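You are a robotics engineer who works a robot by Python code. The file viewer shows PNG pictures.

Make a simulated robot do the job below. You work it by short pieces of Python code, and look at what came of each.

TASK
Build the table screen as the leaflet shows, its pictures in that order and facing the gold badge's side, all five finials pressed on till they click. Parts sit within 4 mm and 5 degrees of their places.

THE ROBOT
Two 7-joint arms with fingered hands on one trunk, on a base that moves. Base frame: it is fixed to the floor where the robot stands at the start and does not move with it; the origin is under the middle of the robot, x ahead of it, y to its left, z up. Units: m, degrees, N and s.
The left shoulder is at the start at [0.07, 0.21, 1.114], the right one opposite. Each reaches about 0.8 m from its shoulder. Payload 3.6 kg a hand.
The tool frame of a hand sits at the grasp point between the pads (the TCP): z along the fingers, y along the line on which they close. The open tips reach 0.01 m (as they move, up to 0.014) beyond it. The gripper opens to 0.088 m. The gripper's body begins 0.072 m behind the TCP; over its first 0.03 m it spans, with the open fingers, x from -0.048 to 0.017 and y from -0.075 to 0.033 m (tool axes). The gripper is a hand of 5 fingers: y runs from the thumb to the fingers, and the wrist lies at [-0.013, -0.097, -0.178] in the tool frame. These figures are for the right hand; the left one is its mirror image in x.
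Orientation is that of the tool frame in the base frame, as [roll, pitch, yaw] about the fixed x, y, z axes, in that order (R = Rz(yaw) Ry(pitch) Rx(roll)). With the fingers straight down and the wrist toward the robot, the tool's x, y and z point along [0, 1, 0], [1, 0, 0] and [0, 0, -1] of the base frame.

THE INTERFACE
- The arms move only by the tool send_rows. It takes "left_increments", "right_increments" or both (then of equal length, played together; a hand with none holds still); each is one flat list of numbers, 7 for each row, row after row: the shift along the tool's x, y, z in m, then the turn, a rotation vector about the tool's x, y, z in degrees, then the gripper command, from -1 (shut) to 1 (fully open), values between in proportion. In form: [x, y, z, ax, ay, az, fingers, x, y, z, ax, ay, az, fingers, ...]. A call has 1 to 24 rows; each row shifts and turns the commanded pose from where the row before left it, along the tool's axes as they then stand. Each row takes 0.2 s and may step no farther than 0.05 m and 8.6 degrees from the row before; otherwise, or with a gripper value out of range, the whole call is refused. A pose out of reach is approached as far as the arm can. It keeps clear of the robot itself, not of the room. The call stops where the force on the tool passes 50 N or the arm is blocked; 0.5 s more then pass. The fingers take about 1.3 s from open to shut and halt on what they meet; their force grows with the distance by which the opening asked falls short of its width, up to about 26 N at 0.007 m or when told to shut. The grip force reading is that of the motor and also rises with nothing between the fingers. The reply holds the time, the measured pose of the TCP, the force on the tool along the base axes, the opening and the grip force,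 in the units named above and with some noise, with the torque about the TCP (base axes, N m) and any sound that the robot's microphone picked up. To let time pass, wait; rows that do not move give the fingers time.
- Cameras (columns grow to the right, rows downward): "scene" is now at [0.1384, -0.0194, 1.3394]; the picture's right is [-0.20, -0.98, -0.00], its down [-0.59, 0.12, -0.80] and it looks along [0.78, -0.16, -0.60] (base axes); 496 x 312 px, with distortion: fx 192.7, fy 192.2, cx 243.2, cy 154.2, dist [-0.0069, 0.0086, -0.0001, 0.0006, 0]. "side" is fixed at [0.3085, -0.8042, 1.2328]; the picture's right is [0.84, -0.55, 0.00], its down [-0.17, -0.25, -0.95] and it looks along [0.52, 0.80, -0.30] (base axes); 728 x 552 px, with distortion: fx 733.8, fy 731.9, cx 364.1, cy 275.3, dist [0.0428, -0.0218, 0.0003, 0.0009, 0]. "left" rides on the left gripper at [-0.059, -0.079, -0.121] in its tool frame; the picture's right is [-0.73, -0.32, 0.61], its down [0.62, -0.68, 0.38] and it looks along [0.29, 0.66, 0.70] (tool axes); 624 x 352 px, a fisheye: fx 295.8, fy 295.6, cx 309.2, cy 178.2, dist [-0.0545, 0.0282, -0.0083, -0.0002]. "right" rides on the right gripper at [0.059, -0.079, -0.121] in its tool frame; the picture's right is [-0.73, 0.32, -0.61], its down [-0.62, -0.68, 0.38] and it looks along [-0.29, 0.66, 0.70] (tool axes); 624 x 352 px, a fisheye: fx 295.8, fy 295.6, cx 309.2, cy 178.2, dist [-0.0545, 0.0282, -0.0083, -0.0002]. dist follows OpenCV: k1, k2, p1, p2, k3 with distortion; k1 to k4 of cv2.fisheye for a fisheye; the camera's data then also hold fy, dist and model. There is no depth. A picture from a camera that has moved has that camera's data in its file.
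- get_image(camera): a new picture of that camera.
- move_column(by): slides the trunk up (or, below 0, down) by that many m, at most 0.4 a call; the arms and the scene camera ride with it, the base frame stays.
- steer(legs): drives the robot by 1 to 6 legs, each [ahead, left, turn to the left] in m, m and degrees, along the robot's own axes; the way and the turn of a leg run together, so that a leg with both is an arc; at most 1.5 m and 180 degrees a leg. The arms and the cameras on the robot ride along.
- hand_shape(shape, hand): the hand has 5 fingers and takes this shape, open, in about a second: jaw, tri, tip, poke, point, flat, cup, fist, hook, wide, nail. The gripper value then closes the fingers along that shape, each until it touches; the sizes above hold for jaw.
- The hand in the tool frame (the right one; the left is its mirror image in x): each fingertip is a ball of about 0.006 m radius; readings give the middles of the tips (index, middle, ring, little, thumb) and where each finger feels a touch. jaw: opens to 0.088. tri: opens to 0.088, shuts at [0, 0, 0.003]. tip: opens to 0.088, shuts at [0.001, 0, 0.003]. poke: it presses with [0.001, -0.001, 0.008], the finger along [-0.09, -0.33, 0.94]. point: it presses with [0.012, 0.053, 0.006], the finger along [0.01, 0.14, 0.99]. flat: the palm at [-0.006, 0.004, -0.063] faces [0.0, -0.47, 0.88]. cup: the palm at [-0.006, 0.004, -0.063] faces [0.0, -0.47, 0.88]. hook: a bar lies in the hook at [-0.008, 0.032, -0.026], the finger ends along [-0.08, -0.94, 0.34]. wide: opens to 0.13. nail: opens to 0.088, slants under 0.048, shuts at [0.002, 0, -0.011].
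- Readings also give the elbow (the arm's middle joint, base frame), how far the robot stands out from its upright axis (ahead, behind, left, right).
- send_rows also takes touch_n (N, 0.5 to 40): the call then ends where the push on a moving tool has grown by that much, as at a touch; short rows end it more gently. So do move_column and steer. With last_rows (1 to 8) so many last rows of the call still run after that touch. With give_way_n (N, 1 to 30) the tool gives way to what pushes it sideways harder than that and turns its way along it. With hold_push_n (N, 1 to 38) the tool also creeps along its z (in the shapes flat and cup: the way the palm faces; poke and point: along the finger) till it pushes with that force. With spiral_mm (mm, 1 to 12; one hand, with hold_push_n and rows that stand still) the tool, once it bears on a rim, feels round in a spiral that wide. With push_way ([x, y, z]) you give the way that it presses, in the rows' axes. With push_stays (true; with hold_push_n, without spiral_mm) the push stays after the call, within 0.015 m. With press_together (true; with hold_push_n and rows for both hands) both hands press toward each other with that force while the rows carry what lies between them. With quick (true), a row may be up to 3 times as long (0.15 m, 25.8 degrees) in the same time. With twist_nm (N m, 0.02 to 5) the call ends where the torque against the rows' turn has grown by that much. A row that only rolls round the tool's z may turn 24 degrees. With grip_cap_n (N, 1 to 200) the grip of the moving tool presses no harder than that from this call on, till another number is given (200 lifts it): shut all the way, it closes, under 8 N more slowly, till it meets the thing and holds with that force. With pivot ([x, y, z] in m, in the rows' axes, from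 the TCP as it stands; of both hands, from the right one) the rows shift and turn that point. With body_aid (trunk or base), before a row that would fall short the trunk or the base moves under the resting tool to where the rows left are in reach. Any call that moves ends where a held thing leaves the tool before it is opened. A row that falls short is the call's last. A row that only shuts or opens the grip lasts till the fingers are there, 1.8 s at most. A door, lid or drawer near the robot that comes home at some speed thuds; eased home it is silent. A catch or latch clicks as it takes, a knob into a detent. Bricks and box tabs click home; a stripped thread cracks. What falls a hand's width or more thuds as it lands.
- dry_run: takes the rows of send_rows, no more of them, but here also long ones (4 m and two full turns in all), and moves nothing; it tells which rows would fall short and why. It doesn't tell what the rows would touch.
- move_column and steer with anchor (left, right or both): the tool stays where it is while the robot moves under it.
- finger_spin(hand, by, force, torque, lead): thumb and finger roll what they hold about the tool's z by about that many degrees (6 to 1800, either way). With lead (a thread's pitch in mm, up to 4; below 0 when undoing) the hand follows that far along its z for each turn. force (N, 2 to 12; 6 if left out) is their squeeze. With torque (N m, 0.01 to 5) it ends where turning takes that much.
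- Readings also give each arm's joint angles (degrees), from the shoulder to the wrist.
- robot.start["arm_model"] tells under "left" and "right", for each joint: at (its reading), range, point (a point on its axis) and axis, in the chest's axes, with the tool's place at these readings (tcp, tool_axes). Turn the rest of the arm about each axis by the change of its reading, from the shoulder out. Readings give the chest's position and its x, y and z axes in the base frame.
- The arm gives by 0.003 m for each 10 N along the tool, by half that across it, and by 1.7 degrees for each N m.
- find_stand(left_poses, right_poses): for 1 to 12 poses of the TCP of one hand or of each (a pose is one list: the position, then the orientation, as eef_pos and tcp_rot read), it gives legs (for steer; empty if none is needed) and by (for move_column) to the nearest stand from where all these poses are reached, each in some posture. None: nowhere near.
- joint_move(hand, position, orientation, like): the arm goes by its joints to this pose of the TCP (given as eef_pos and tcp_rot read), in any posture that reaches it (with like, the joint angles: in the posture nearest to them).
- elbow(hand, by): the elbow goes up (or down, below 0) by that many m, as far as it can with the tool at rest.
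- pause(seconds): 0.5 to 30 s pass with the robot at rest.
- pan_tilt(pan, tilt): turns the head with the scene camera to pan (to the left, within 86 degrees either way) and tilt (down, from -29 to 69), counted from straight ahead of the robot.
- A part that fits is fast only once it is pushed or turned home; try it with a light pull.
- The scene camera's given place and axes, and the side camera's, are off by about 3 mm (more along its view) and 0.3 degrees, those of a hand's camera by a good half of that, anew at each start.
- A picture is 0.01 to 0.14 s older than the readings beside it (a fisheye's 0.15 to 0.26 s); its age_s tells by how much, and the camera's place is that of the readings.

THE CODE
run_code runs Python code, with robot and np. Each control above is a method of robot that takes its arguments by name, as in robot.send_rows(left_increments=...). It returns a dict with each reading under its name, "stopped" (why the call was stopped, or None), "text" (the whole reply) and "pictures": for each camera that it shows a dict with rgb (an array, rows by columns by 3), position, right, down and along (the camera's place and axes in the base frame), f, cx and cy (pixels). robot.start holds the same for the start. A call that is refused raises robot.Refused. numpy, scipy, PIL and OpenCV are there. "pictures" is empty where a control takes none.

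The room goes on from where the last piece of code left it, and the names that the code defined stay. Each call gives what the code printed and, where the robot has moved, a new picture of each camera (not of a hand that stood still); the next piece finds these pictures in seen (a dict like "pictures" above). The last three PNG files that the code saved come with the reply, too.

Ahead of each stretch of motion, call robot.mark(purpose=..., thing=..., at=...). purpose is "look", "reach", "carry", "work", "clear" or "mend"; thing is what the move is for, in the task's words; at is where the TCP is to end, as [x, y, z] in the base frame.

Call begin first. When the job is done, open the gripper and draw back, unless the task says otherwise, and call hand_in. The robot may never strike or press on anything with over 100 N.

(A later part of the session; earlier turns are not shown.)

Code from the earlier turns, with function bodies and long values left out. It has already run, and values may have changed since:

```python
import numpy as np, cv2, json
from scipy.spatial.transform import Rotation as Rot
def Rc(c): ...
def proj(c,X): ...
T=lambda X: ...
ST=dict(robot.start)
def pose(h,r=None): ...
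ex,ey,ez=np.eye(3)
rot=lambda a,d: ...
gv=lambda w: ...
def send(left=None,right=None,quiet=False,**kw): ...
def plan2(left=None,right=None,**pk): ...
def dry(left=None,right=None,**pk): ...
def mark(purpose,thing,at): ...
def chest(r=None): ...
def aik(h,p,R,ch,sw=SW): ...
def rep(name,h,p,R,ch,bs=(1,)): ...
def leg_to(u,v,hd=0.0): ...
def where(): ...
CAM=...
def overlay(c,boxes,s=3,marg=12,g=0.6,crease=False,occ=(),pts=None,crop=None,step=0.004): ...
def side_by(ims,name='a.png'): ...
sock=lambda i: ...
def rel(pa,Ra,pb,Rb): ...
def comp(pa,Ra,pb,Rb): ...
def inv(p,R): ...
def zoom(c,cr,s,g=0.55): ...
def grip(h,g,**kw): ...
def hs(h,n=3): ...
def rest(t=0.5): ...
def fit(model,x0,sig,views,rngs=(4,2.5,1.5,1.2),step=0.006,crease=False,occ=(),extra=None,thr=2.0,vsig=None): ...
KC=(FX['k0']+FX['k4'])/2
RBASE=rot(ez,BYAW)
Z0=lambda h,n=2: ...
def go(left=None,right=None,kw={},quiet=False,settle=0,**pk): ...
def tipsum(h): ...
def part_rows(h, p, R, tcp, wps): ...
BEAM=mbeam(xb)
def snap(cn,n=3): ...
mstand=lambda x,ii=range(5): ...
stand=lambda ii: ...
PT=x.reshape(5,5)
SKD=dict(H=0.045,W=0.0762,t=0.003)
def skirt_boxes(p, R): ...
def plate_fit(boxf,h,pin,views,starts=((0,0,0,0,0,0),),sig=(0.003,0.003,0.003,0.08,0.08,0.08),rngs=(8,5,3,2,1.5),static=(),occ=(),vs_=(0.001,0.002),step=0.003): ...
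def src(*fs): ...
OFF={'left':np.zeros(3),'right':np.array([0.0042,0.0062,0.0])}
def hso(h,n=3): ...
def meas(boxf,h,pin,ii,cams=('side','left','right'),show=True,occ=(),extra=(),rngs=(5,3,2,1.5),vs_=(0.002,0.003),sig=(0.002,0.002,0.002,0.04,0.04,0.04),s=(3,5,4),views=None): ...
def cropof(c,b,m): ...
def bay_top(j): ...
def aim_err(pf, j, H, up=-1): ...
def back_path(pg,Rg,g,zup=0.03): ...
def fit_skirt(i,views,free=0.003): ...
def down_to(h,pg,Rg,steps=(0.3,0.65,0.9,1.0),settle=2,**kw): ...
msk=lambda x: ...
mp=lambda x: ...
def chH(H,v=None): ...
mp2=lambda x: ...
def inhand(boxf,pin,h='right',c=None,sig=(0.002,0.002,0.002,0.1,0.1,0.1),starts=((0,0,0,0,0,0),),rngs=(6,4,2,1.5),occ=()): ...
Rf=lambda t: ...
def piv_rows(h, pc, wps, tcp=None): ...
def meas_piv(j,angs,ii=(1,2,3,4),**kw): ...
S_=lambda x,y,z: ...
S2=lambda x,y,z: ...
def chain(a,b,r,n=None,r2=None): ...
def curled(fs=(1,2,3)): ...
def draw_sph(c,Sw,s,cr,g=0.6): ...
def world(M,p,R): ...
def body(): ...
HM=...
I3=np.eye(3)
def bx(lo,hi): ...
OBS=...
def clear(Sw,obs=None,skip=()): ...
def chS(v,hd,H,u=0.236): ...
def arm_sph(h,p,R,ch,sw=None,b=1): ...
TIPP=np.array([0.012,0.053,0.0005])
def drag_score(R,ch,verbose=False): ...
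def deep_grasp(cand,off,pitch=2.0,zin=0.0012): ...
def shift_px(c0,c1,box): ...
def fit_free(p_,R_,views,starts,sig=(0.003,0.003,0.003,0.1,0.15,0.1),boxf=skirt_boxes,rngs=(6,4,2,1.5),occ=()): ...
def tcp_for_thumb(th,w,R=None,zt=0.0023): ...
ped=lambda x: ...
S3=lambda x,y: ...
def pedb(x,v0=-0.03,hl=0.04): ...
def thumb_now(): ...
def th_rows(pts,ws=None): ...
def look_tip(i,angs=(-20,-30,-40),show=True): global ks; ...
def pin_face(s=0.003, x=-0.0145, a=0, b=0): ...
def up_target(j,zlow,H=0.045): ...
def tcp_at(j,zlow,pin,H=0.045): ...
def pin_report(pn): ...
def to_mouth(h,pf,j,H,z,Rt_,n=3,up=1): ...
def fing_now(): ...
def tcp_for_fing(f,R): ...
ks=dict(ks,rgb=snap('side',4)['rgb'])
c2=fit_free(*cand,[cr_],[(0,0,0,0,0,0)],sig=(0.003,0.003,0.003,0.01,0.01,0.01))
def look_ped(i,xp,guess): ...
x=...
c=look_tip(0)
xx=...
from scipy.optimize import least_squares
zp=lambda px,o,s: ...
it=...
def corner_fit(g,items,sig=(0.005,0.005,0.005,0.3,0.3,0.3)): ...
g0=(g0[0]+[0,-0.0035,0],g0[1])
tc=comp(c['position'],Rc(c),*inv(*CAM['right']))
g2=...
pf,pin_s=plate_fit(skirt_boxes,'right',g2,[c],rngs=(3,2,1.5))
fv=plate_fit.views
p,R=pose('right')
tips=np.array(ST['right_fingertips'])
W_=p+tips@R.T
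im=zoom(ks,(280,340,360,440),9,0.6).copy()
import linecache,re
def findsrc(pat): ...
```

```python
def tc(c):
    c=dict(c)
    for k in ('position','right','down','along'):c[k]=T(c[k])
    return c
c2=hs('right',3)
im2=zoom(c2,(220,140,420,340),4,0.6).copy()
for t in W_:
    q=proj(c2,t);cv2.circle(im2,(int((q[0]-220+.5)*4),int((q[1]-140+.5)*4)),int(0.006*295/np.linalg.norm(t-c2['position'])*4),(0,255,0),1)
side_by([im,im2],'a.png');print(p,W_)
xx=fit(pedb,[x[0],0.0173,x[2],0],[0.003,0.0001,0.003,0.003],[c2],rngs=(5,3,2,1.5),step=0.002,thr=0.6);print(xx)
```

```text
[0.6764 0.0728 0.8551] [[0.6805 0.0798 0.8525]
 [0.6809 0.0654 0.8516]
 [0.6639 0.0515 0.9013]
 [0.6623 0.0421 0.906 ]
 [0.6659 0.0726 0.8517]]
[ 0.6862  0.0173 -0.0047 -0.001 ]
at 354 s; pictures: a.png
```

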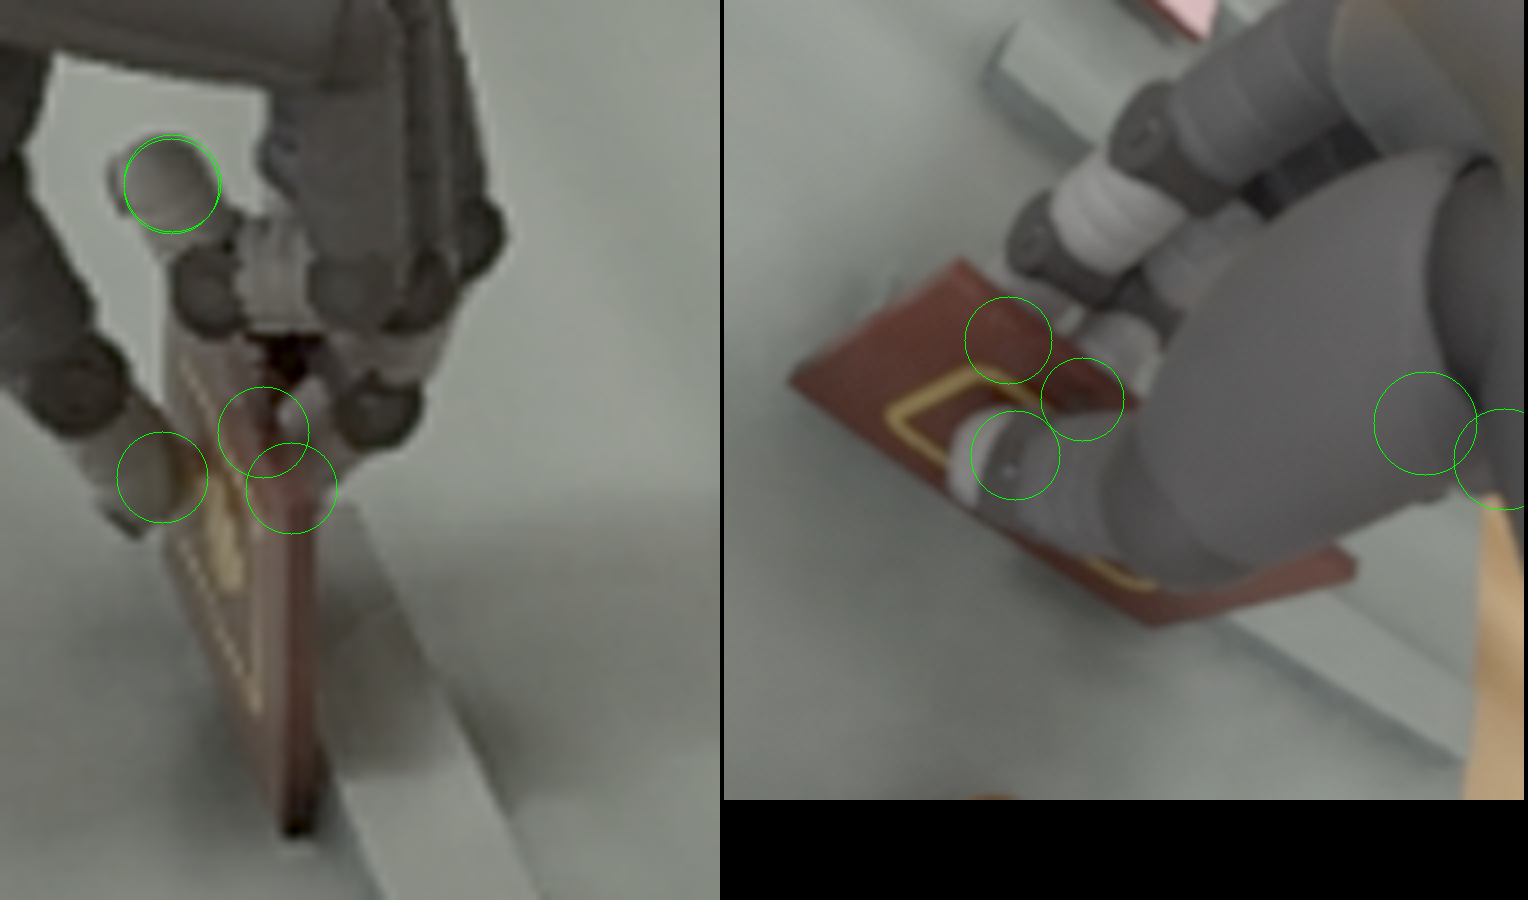

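```python
g0=pin_face(0.0,-0.0135,3.3,0);pin_s=(np.array([-0.0135,-0.004,0.007]),g0[1])
j=1
pr,Rr=tcp_at(j,0.23,pin_s);print(pr,Rr.round(2))
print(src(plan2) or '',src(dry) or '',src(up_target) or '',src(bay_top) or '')
p,R=pose('right')
W1=[(p+[-0.003,0.0,0.04],R,-1),((0.72,0.25,1.02),Rr,-1),((0.79,0.53,1.125),Rr,-1),(pr+[-0.012,-0.02,0.014],Rr,-1)]
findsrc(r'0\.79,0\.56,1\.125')
```

```text
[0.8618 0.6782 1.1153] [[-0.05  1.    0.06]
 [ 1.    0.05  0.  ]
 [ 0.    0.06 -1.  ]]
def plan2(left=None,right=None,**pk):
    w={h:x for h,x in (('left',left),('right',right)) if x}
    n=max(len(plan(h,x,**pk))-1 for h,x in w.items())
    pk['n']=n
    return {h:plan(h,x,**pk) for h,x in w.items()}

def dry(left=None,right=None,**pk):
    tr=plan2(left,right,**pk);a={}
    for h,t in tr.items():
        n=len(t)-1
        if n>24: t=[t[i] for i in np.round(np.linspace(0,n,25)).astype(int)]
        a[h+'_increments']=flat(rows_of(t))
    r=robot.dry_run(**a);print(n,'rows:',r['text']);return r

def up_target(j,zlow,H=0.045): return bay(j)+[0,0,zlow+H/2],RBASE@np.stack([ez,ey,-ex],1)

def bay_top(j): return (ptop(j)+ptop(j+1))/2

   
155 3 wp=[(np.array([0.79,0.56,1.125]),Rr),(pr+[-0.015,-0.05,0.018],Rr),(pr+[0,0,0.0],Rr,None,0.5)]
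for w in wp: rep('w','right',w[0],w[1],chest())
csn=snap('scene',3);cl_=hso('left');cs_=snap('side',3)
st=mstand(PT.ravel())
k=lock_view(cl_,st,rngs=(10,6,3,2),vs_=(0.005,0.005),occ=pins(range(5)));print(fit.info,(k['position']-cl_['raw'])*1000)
at 354 s; pictures: none, as the robot has not moved
```

```python
p0,R0=pose('right');pr,Rr=tcp_at(1,0.19+0.040,pin_s);mark('carry','skirt',pr)
OFF['right']=np.array([0.003,0.002,-0.001])
wp=[(p0+[0,0.003,0.05],R0,None,0.7),(np.array([0.74,0.22,1.03]),Rr),(np.array([0.785,0.50,1.125]),Rr),(pr+[-0.015,-0.05,0.018],Rr),(pr-OFF['right'],Rr,None,0.5)]
for w in wp: rep('w','right',w[0],w[1],chest())
r=go(right=wp,settle=2);tipsum('right')
pf,pin_s=meas(skirt_boxes,'right',pin_s,[0,1,2,3,4],rngs=(9,6,3,2,1.5),vs_=(0.004,0.004),sig=(0.002,0.002,0.003,0.08,0.1,0.06));pin_report(pin_s);pb,Rt_=aim_err(pf,1,0.045,1)
```

```text
w L0.50 |- sw 25..180 b110 m37 q69 95 -93 78 126 -27 -40
w L0.43 |- sw 55..160 b105 m40 q-7 103 0 99 96 -40 9
w L0.39 |- sw 90..130 b110 m21 q132 49 -121 110 81 -60 60
w L0.47 |- sw 95..150 b125 m25 q128 21 -122 88 90 -56 65
w L0.49 |- sw 95..155 b125 m23 q123 14 -119 81 88 -57 67
t=359.6 stop=None
 r p=[0.8598 0.6754 1.1159] y=[0.997 0.05  0.056] z=[ 0.056  0.006 -0.998] F=[-0.3  0.   0.3] w=0.0015 gf=6 xx--x el=[0.59 0.41 1.28] q=111 19 -100 82 74 -70 65
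 {'right_mean force': [-0.08, -0.03, -0.1]}
359.6 idx [6.9 1.5 2.2] mid [-8.   3.4  3.1] th [ -0.9 -10.5   2.6] w 1.5 gf 6.2
score 2286 [(1020, 0.28), (1727, 0.14), (592, 0.18)] in hand moved [-2.1  3.9 -2. ] [ 1.2  2.8 -4.2] sd [0.2 0.2 0.2] [0.3 0.6 0.4]
  off right [ 0.7  4.  -0.6]
  off left [ 3.7  0.7 -2.9]
   in hand [-15.6  -0.1   5. ] [ 4.4  2.7 -4.3]
lower edge err mm [ 2.   0.2 42.3] deg [2.6 1.3 4.3]
at 360 s; pictures: scene, right, side, a.png
```

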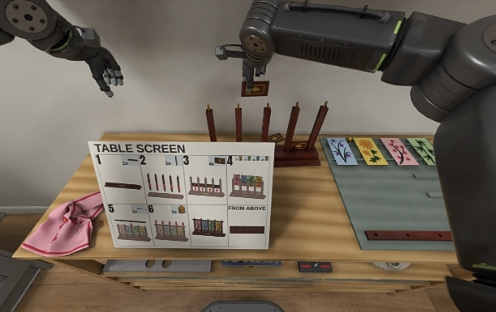

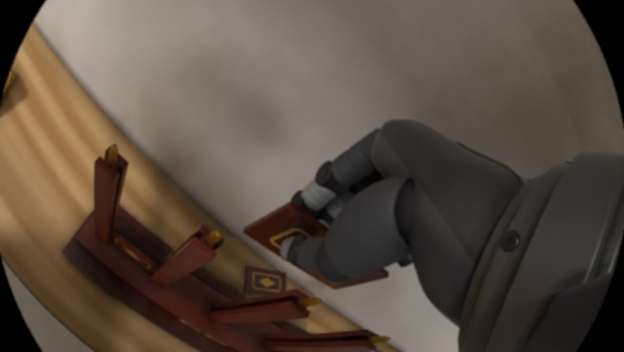

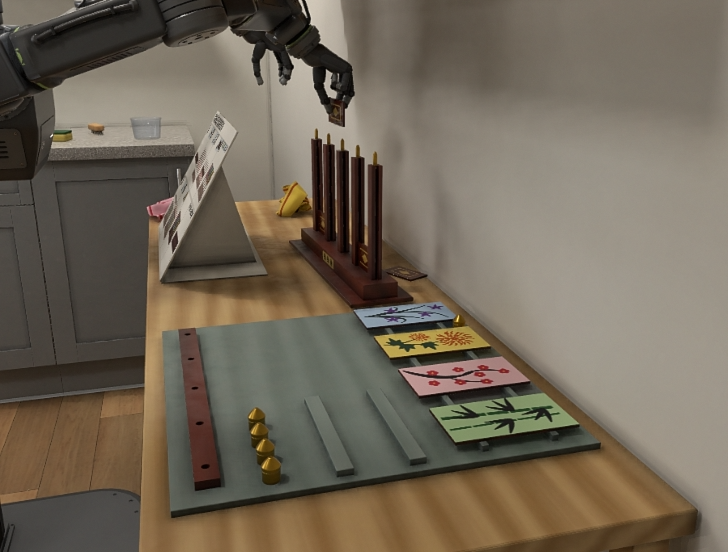

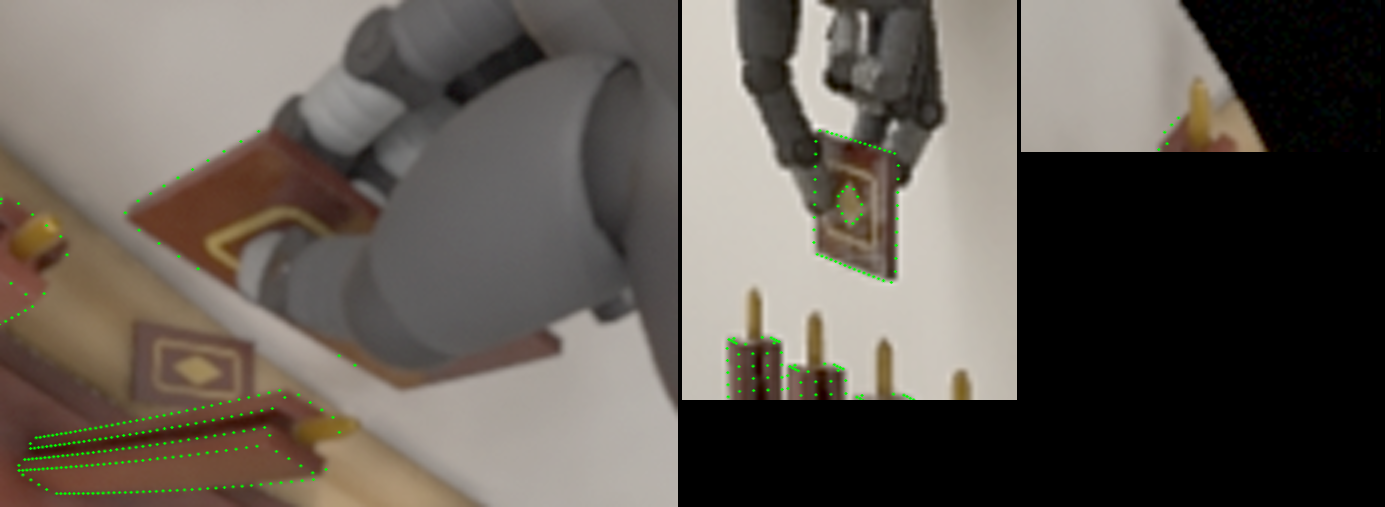

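```python
Rt2=RBASE@rot(ey,1.0)@RBASE.T@Rt_
r=send(right=to_mouth('right',pf,1,0.045,0.004,Rt2)+Z0('right',2),quiet=True)
pf,pin_s=meas(skirt_boxes,'right',pin_s,[0,1,2,3,4]);pin_report(pin_s);pb,Rt_=aim_err(pf,1,0.045,1)
```

```text
score 2395 [(1172, 0.25), (1717, 0.15), (599, 0.18)] in hand moved [-0.1 -0.5  0. ] [0.7 0.2 2.6] sd [0.2 0.2 0.2] [0.3 0.5 0.4]
  off right [0.7 3.2 1. ]
  off left [ 3.3  0.8 -2. ]
   in hand [-15.7  -0.6   5. ] [ 5.1  3.  -1.7]
lower edge err mm [-2.  -1.1  4.1] deg [ 0.2  1.4 -2.5]
at 361 s; pictures: scene, right, side, a.png
```

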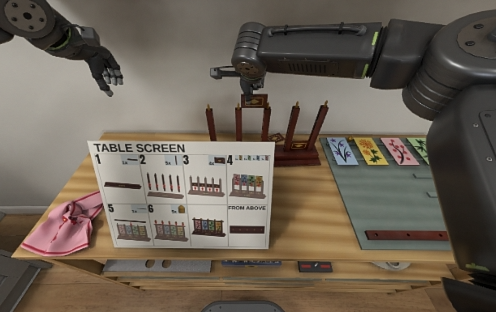

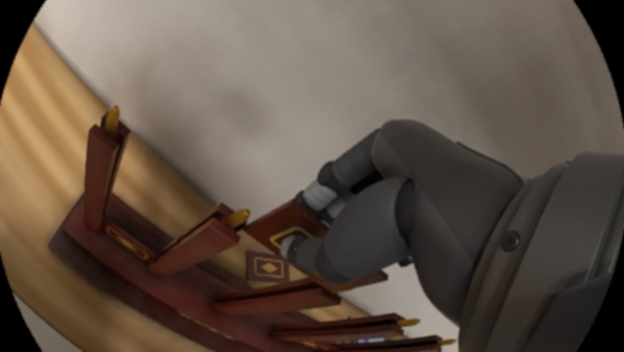

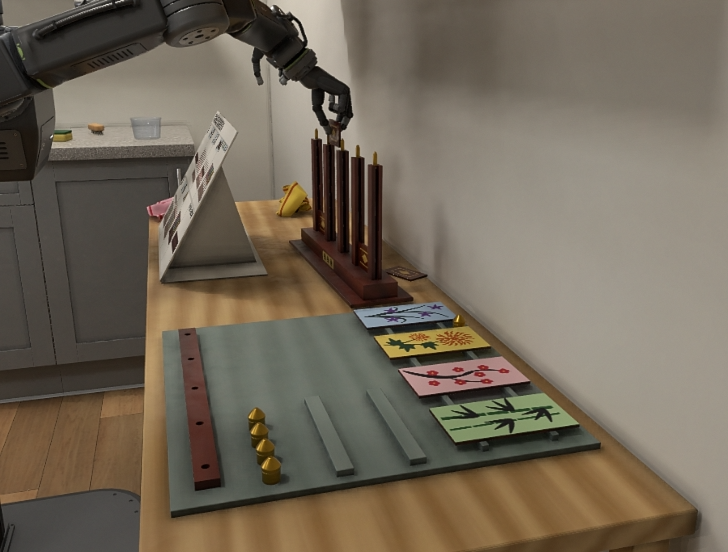

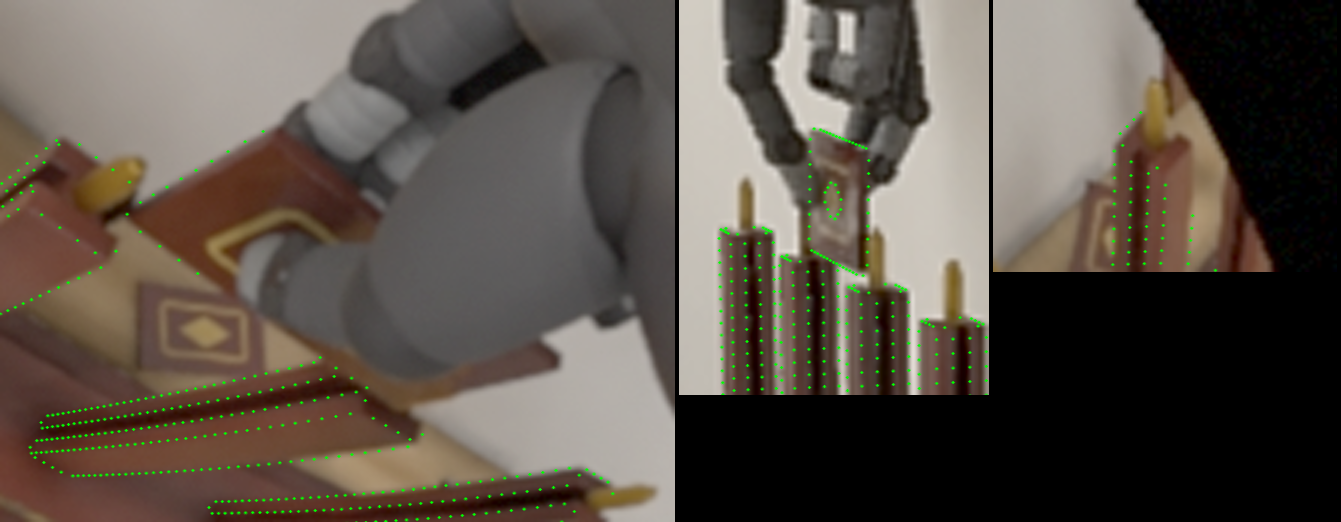

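```python
cs_=snap('side',8);cr_=hso('right');fv=plate_fit.views
ks2=dict(fv[1],rgb=cs_['rgb']);ks2.pop('lin',None)
pk=(bay_top(1)+[0,0,0.004+0.0225],Rt_)
side_by([zoom(cs_,(305,110,365,170),12,0.7),overlay(ks2,skirt_boxes(*pk),s=12,crop=(305,110,365,170),step=0.004)],'a.png')
side_by([zoom(cr_,(200,180,400,320),5,0.6),overlay(fv[0],skirt_boxes(*pk),s=5,crop=(200,180,400,320),step=0.004)],'b.png')
for k in range(2):
    pf2,pn2=meas(skirt_boxes,'right',pin_s,[0,1,2,3,4],show=False);pin_report(pn2);aim_err(pf2,1,0.045,1)
```

```text
score 2399 [(1174, 0.24), (1715, 0.15), (608, 0.2)] in hand moved [-0.  -0.  -0.1] [ 0.  -0.1  0.1] sd [0.2 0.2 0.2] [0.3 0.5 0.4]
  off right [0.7 3.2 1.1]
  off left [ 3.3  0.8 -1.8]
   in hand [-15.7  -0.6   5. ] [ 5.1  2.9 -1.6]
lower edge err mm [-2.  -1.2  4.2] deg [ 0.1  1.5 -2.5]
score 2406 [(1174, 0.24), (1710, 0.15), (602, 0.19)] in hand moved [-0. -0. -0.] [ 0.  -0.1  0.1] sd [0.2 0.2 0.2] [0.3 0.5 0.4]
  off right [0.7 3.2 1.1]
  off left [ 3.2  0.9 -1.6]
   in hand [-15.7  -0.6   5. ] [ 5.1  2.9 -1.6]
lower edge err mm [-2.  -1.2  4.2] deg [ 0.1  1.4 -2.6]
at 361 s; pictures: a.png
```

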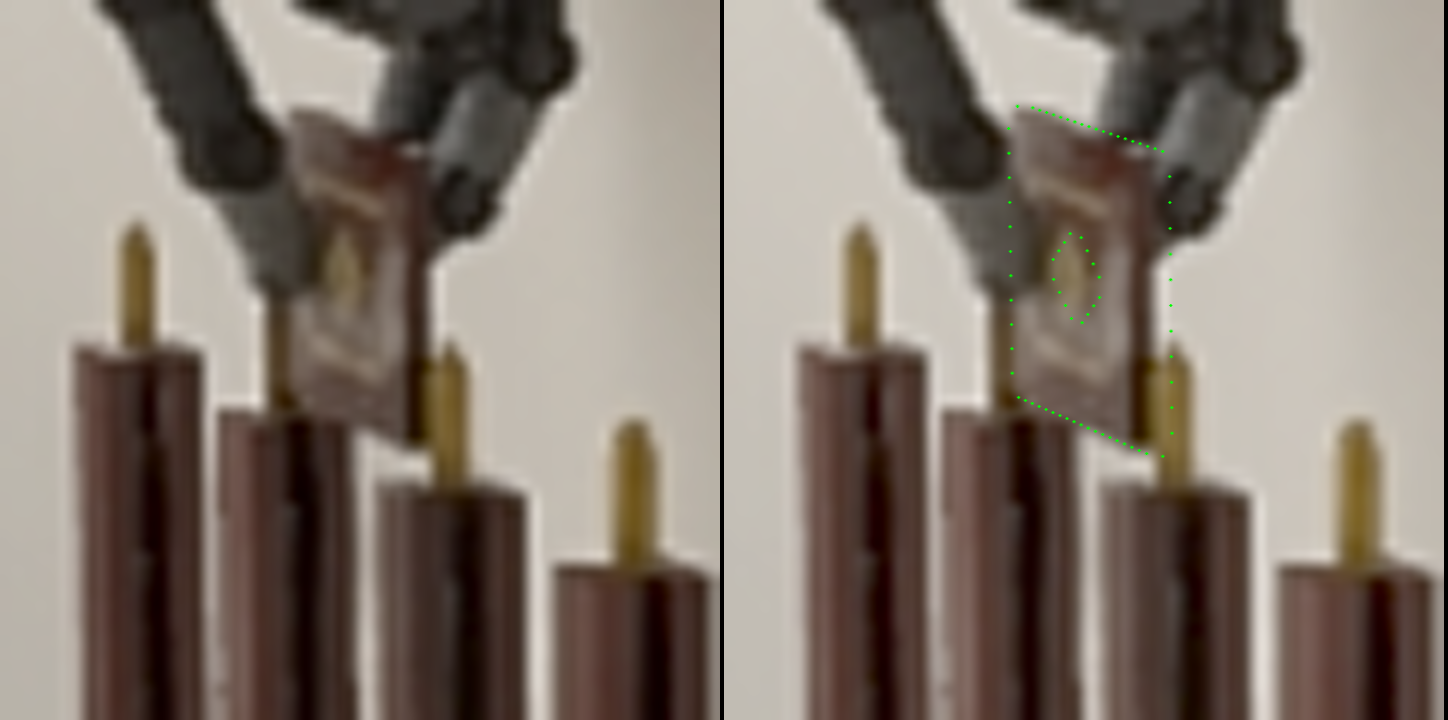

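```python
pf,pin_s=pf2,pn2;pb,Rt_=aim_err(pf,1,0.045,1)
Rt2=RBASE@rot(ez,-0.4)@rot(ey,1.0)@RBASE.T@Rt_
tg=bay_top(1)
r=send(right=part_rows('right',pb,pf[1],pose('right'),[(tg+[0,0,0.003],Rt2,1),(tg+[0,0,0.002],Rt2,1),(tg+[0,0,-0.014],Rt2,4)])+Z0('right',2),touch_n=2.0);tipsum('right')
pf,pin_s=meas(skirt_boxes,'right',pin_s,[0,1,2,3,4]);pin_report(pin_s);pb,Rt_=aim_err(pf,1,0.045,1)
```

```text
lower edge err mm [-2.  -1.2  4.2] deg [ 0.1  1.4 -2.6]
t=362.9 stop=None
 r p=[0.8582 0.678  1.0594] y=[0.997 0.014 0.073] z=[ 0.074 -0.046 -0.996] F=[ 0.1 -0.1 -0.7] w=0.0026 gf=6 xx--x el=[0.59 0.43 1.28] q=110 16 -109 84 70 -66 75
 {'right_mean force': [0.2, -0.02, -0.54]}
362.9 idx [5.8 2.4 2.9] mid [-8.   3.4  3.1] th [-1.3 -9.9  1.3] w 2.6 gf 5.5
score 2309 [(1066, 0.22), (1683, 0.15), (605, 0.2)] in hand moved [-0.5 -0.2 -0.3] [-0.1 -0.2 -0.3] sd [0.2 0.3 0.2] [0.5 0.6 0.6]
  off right [ 1.9  2.2 -1.3]
  off left [ 2.8  1.  -1.2]
   in hand [-16.2  -0.8   4.6] [ 5.   2.8 -1.9]
lower edge err mm [  0.5  -0.9 -13.9] deg [-0.2  0.8 -0.4]
at 363 s; pictures: scene, right, side, a.png
```

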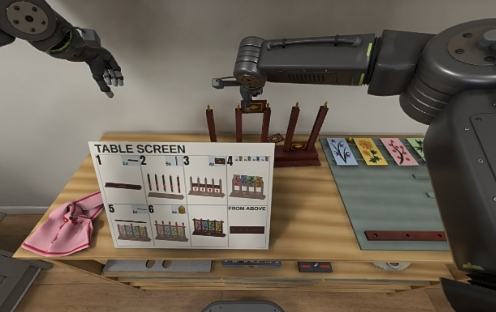

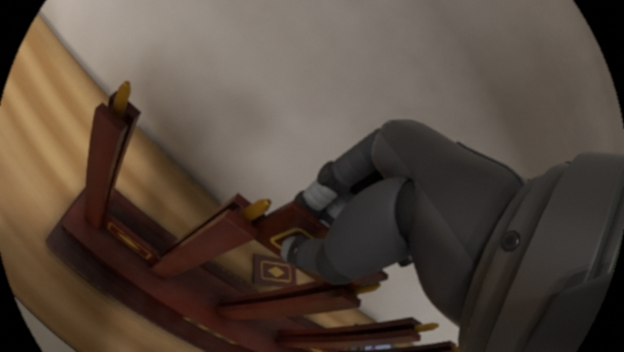

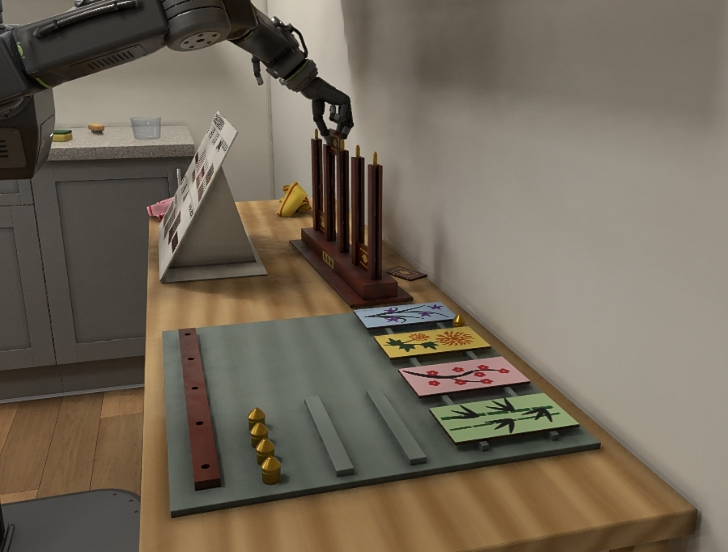

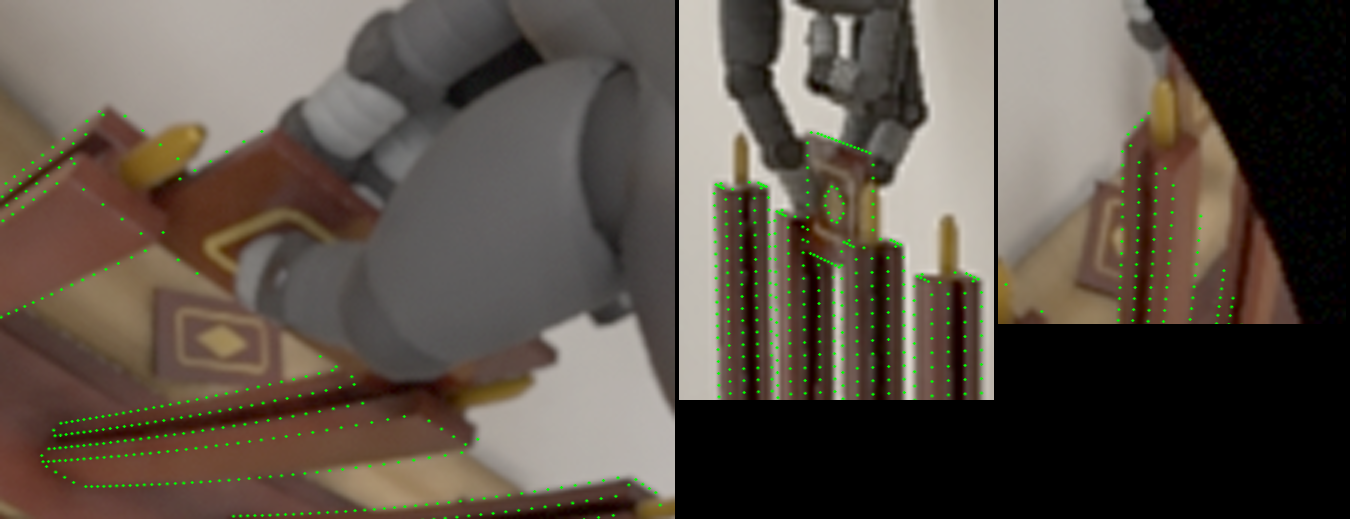

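```python
p0,R0=pose('right');pc=pf[0]+pf[1][:,1]*0.016
for roll in (0,1.5,2.6,4):
  Rl=RBASE@rot(ey,1.0)@rot(ex,roll)@RBASE.T
  for dz in (0.062,0.09,0.107,0.12):
    p_=pc+[0,0.0005,-dz]+Rl@(p0+OFF['right']-pc);R_=Rl@R0
    Sw=world(HM['tri'],p_,R_)
    print(roll,dz,p_.round(4),[(k,round(clear(Sw,{k:OBS[k]})[0]*1000)) for k in ('post1','pin1','post2','pin2','pin3','leaflet')])
```

```text
0 0.062 [0.8602 0.6807 0.996 ] [('post1', 12), ('pin1', 9), ('post2', 8), ('pin2', 15), ('pin3', 102), ('leaflet', 67)]
0 0.09 [0.8602 0.6807 0.968 ] [('post1', 1), ('pin1', 8), ('post2', 7), ('pin2', 15), ('pin3', 102), ('leaflet', 47)]
0 0.107 [0.8602 0.6807 0.951 ] [('post1', 1), ('pin1', 11), ('post2', 7), ('pin2', 19), ('pin3', 103), ('leaflet', 37)]
0 0.12 [0.8602 0.6807 0.938 ] [('post1', 1), ('pin1', 18), ('post2', 7), ('pin2', 25), ('pin3', 106), ('leaflet', 31)]
1.5 0.062 [0.8602 0.6806 0.996 ] [('post1', 12), ('pin1', 11), ('post2', 7), ('pin2', 13), ('pin3', 100), ('leaflet', 67)]
1.5 0.09 [0.8602 0.6806 0.968 ] [('post1', 3), ('pin1', 11), ('post2', 5), ('pin2', 13), ('pin3', 100), ('leaflet', 47)]
1.5 0.107 [0.8602 0.6806 0.951 ] [('post1', 3), ('pin1', 13), ('post2', 5), ('pin2', 17), ('pin3', 101), ('leaflet', 37)]
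1.5 0.12 [0.8602 0.6806 0.938 ] [('post1', 3), ('pin1', 20), ('post2', 5), ('pin2', 24), ('pin3', 104), ('leaflet', 32)]
2.6 0.062 [0.8602 0.6805 0.996 ] [('post1', 13), ('pin1', 12), ('post2', 6), ('pin2', 11), ('pin3', 98), ('leaflet', 67)]
2.6 0.09 [0.8602 0.6805 0.968 ] [('post1', 5), ('pin1', 12), ('post2', 4), ('pin2', 11), ('pin3', 98), ('leaflet', 47)]
2.6 0.107 [0.8602 0.6805 0.951 ] [('post1', 5), ('pin1', 15), ('post2', 4), ('pin2', 16), ('pin3', 100), ('leaflet', 37)]
2.6 0.12 [0.8602 0.6805 0.938 ] [('post1', 5), ('pin1', 21), ('post2', 4), ('pin2', 23), ('pin3', 103), ('leaflet', 32)]
4 0.062 [0.8602 0.6804 0.996 ] [('post1', 13), ('pin1', 14), ('post2', 5), ('pin2', 9), ('pin3', 96), ('leaflet', 67)]
4 0.09 [0.8602 0.6804 0.968 ] [('post1', 7), ('pin1', 14), ('post2', 2), ('pin2', 9), ('pin3', 96), ('leaflet', 47)]
4 0.107 [0.8602 0.6804 0.951 ] [('post1', 7), ('pin1', 17), ('post2', 2), ('pin2', 14), ('pin3', 98), ('leaflet', 37)]
4 0.12 [0.8602 0.6804 0.938 ] [('post1', 7), ('pin1', 23), ('post2', 2), ('pin2', 21), ('pin3', 101), ('leaflet', 32)]
at 363 s; pictures: none, as the robot has not moved
```

```python
dl=RBASE@[-0.0003,0.0006,0];Rl=RBASE@rot(ey,1.0)@rot(ex,2.3)@RBASE.T
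rows=part_rows('right',pc,I3,(p0,R0),[(pc+dl+[0,0,-0.008],I3,1),(pc+dl+[0,0,-0.046],I3,2),(pc+dl+[0,0,-0.066],Rl,2)])
mark('carry','skirt',p0+[0,0,-0.11])
r=send(right=rows);
if not r['stopped']:
    p1,R1=pose('right');tgt=pc+dl+[0,0,-0.110]+Rl@(p0-pc)
    r=send(right=part_rows('right',p1,R1,(p1,R1),[(tgt,Rl@R0,8)]),touch_n=1.5);tipsum('right')
if not r['stopped']:
    p1,R1=pose('right');mark('clear','skirt',p1+[0,0,0.14])
    r=grip('right',gv(0.014));tipsum('right')
    r=rest(0.5);print(r.get('heard'))
cs_=snap('side',3);cl_=hso('left');cr_=hso('right');pk=up_target(1,0)
side_by([overlay(cs_,skirt_boxes(*pk),s=5,crop=(270,60,430,290)),overlay(cl_,skirt_boxes(*pk),s=5,crop=(470,0,624,210))],'a.png')
```

```text
t=364.4 stop=None
 r p=[0.8593 0.678  0.9921] y=[0.998 0.011 0.054] z=[ 0.054 -0.01  -0.998] F=[-0.1  0.2  0.1] w=0.0017 gf=5 xx--x el=[0.6  0.42 1.24] q=104 16 -112 85 64 -61 80
t=366.5 stop=None
 r p=[0.8581 0.6781 0.9497] y=[0.999 0.012 0.051] z=[ 0.051 -0.005 -0.999] F=[ 1.4  0.  -0.1] w=0.0024 gf=6 xx--x el=[0.61 0.43 1.21] q=99 16 -114 84 59 -59 84
366.5 idx [6.7 2.5 3. ] mid [-8.   3.4  3.1] th [  0.  -10.3   2.2] w 2.4 gf 6.3
t=368.1 stop=None
 r p=[0.8581 0.6781 0.9497] y=[0.999 0.011 0.051] z=[ 0.051 -0.005 -0.999] F=[ 0.6 -0.   0. ] w=0.0152 gf=0  el=[0.61 0.43 1.21] q=99 16 -114 84 59 -59 84
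 {'right_mean force': [0.06, 0.0, -0.12]}
368.1 idx [ 6.9 12.1  3. ] mid [-7.3 13.6  3.3] th [ -0.2 -13.2   2.5] w 15.2 gf 0.1
None
at 369 s; pictures: scene, right, side, a.png
```

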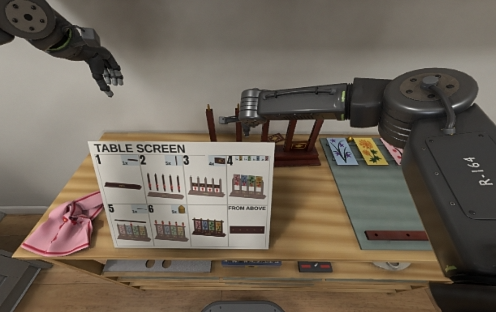

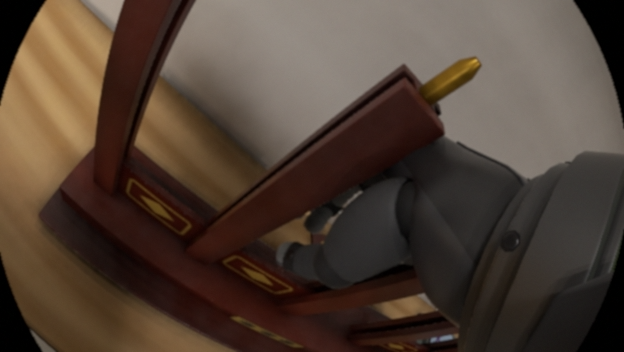

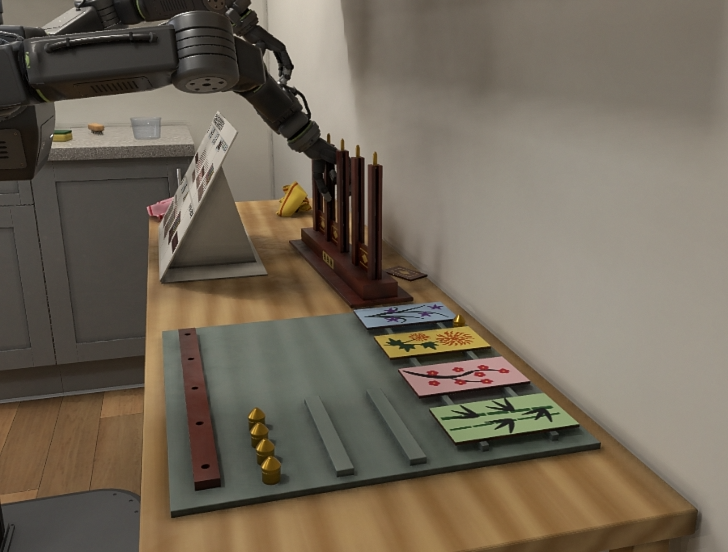

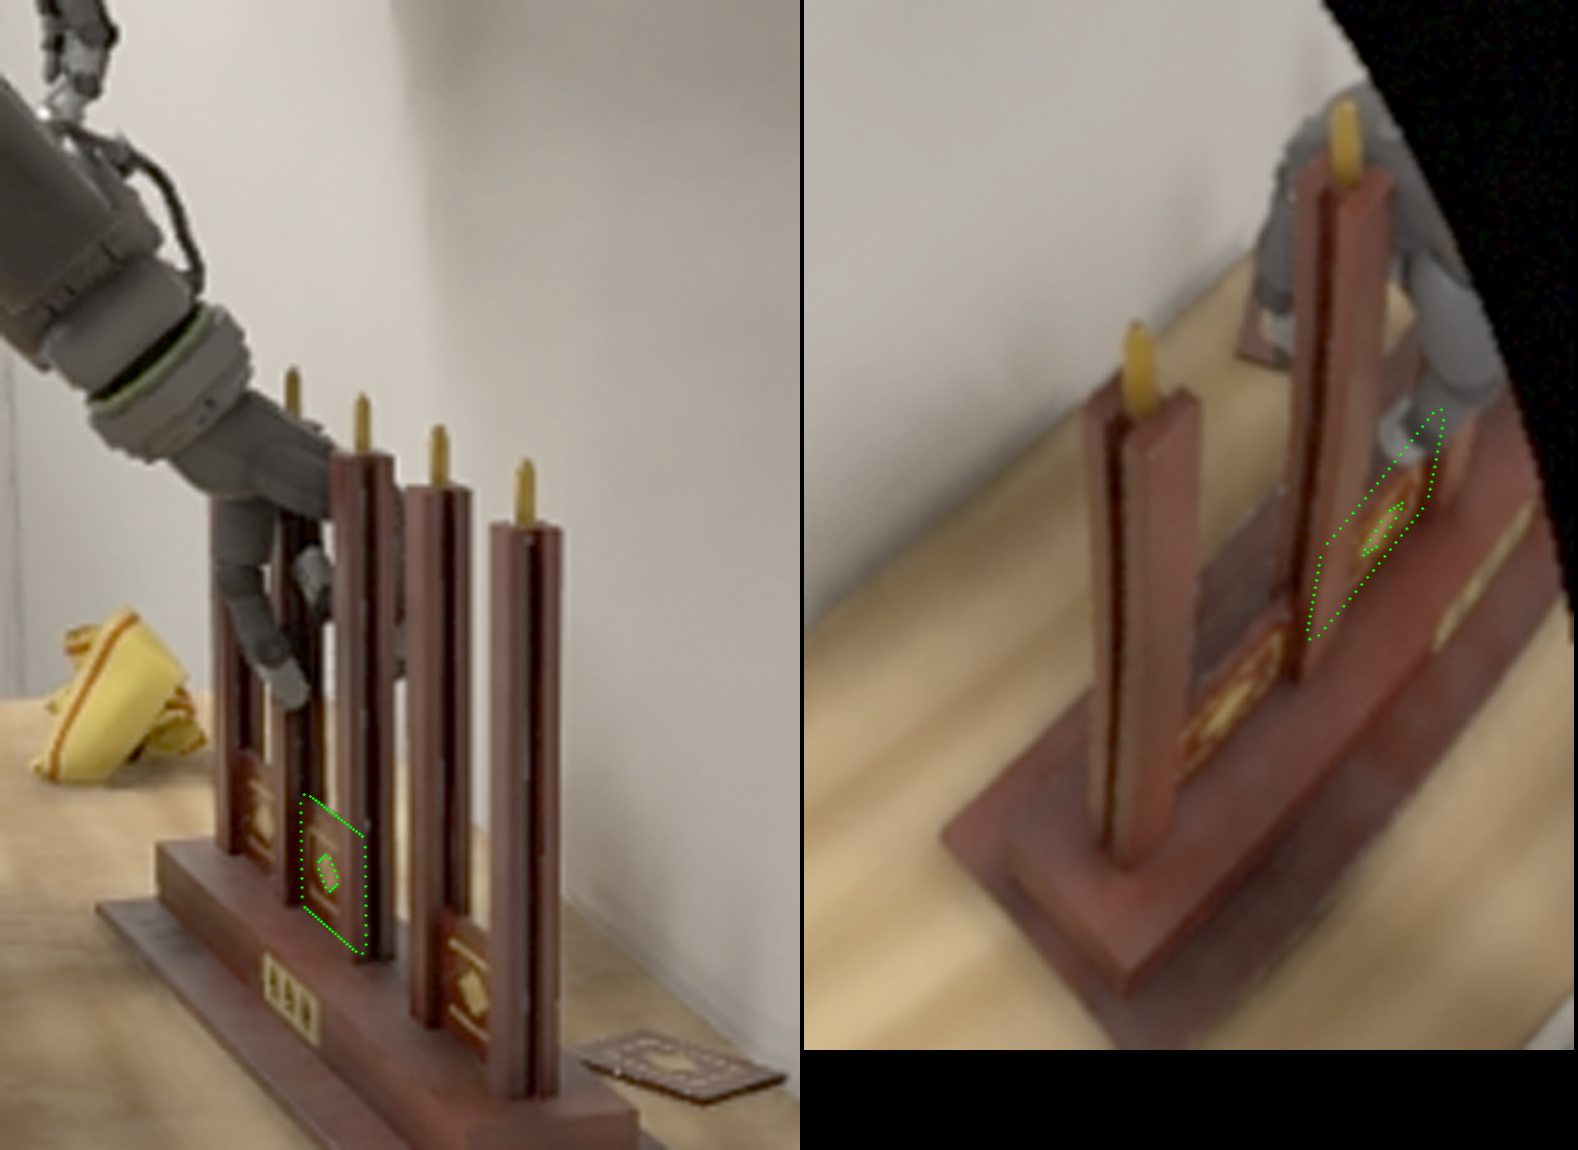

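```python
print(BEAM,KC,RBASE);
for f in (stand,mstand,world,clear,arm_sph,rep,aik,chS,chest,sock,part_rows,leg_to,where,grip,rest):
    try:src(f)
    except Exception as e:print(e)
for k,v in OBS.items():print(k,[np.round(a,3).tolist() for a in v] if not callable(v) else v)
print({k:np.array(v).shape for k,v in HM.items()},TIPP,PT)
```

```text
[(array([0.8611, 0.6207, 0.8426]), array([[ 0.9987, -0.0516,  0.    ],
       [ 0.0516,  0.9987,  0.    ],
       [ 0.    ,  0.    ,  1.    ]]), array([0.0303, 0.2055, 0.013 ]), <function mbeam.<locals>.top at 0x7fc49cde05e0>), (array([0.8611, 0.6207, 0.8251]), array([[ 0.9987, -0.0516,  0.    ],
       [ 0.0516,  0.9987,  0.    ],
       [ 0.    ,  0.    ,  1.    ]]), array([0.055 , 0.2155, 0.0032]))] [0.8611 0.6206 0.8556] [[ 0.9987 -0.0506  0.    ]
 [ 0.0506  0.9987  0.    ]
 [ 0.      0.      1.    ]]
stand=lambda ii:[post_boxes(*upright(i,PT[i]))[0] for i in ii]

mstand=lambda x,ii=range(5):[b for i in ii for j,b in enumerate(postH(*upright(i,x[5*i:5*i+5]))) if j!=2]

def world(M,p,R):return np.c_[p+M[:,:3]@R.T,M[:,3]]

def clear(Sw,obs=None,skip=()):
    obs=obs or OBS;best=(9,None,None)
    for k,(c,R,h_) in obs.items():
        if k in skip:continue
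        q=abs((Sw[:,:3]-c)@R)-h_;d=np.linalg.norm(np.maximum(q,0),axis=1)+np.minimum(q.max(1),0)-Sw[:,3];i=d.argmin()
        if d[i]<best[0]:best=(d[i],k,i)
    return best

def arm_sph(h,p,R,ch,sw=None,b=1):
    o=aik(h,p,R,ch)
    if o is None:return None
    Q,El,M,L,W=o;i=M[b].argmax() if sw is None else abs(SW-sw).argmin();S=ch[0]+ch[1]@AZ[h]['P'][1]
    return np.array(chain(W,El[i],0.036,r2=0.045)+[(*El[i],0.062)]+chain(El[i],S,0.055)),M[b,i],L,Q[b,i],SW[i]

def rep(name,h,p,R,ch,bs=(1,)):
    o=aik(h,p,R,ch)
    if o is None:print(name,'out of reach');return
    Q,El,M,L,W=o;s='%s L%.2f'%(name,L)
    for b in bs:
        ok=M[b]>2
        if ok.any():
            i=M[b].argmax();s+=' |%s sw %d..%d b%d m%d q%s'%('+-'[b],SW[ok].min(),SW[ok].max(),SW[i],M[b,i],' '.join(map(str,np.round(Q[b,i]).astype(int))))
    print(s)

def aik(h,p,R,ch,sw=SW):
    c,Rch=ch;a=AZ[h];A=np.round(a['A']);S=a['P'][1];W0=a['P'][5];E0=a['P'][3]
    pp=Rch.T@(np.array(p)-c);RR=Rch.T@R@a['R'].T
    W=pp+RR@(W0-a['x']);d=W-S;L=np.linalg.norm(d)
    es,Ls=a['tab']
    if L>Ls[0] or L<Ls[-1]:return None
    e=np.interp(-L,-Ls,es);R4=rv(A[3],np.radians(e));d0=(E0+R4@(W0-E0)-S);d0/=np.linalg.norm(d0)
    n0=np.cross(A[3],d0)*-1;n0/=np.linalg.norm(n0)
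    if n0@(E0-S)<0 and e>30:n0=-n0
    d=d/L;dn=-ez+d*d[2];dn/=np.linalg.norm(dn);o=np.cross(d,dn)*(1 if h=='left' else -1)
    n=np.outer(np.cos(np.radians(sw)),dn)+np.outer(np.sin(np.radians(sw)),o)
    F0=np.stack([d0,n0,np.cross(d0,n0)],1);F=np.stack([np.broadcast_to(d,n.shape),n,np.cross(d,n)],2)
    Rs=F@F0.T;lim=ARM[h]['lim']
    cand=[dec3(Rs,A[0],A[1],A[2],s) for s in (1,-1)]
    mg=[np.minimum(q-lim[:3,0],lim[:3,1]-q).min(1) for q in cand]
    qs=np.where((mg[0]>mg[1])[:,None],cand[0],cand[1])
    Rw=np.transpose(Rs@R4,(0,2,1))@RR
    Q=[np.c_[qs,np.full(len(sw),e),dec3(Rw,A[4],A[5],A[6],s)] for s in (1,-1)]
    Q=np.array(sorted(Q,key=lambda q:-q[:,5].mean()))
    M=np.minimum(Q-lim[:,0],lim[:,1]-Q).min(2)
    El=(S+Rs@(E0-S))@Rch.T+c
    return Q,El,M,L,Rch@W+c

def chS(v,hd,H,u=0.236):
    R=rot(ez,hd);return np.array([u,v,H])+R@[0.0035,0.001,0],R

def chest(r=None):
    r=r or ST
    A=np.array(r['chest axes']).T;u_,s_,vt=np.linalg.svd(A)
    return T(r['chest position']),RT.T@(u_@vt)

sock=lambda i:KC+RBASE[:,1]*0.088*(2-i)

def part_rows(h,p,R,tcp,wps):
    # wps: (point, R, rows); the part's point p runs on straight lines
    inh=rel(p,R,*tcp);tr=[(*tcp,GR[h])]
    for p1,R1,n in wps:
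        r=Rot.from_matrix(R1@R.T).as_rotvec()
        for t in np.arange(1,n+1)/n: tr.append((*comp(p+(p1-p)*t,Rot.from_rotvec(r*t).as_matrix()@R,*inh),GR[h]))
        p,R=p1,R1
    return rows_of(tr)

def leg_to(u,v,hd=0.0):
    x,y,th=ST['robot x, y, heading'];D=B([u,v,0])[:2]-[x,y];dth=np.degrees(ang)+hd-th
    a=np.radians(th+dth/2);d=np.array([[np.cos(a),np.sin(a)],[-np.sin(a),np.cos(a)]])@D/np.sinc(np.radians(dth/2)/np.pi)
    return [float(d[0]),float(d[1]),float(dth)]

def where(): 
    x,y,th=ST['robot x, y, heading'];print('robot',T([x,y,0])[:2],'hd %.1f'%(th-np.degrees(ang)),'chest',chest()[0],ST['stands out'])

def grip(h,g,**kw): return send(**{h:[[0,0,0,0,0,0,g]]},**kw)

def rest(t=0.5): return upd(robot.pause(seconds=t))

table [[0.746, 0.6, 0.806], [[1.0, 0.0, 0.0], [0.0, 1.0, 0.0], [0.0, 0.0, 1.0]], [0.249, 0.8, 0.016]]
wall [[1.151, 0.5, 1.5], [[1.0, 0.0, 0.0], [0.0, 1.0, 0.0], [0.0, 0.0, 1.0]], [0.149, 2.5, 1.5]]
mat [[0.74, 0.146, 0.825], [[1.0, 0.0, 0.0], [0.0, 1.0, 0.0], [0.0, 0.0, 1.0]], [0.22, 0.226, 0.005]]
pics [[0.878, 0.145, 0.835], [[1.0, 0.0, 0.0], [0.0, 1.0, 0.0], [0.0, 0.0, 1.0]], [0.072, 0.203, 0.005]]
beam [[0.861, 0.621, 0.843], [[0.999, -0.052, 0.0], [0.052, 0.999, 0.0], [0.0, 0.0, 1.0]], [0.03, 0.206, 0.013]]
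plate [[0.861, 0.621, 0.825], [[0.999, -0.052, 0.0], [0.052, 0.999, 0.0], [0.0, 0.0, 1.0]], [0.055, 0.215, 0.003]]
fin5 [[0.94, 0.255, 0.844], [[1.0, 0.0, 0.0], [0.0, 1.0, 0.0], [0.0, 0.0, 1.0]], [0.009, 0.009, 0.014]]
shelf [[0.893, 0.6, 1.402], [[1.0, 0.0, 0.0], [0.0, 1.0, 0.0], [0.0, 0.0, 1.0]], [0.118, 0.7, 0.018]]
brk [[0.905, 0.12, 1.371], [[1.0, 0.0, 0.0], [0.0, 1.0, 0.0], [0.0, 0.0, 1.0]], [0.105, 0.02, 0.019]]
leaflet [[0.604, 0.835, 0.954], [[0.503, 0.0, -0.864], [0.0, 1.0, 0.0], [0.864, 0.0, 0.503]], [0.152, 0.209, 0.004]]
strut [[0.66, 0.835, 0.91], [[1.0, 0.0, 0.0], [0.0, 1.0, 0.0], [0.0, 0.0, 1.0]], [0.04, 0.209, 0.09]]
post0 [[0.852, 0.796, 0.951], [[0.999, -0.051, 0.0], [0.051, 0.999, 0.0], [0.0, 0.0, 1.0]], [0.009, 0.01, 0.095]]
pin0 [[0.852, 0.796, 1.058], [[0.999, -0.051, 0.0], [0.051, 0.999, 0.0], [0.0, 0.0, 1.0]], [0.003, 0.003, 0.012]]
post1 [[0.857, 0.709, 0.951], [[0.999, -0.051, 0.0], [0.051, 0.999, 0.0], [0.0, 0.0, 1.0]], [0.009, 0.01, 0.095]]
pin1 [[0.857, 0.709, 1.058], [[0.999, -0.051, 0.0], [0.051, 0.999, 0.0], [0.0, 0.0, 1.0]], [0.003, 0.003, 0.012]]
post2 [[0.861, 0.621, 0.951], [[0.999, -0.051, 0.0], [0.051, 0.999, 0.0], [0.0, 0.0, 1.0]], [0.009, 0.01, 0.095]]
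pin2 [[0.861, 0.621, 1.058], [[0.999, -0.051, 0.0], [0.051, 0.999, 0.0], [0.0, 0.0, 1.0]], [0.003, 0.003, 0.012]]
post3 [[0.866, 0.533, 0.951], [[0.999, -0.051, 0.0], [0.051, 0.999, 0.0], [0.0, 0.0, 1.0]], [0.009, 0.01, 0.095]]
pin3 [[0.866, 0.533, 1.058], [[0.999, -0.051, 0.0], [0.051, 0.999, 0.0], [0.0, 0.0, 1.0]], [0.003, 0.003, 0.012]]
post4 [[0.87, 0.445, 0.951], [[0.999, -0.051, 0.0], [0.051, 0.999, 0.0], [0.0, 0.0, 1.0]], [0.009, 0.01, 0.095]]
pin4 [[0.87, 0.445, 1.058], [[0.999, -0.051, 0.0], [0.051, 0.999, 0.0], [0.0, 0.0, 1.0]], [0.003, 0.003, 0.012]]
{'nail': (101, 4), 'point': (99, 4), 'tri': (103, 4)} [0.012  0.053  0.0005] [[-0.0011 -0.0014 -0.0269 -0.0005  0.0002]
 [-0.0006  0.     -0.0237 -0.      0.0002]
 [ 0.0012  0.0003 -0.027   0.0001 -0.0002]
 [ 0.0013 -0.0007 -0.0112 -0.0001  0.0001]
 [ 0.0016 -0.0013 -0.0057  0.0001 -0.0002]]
at 369 s; pictures: none, as the robot has not moved
```

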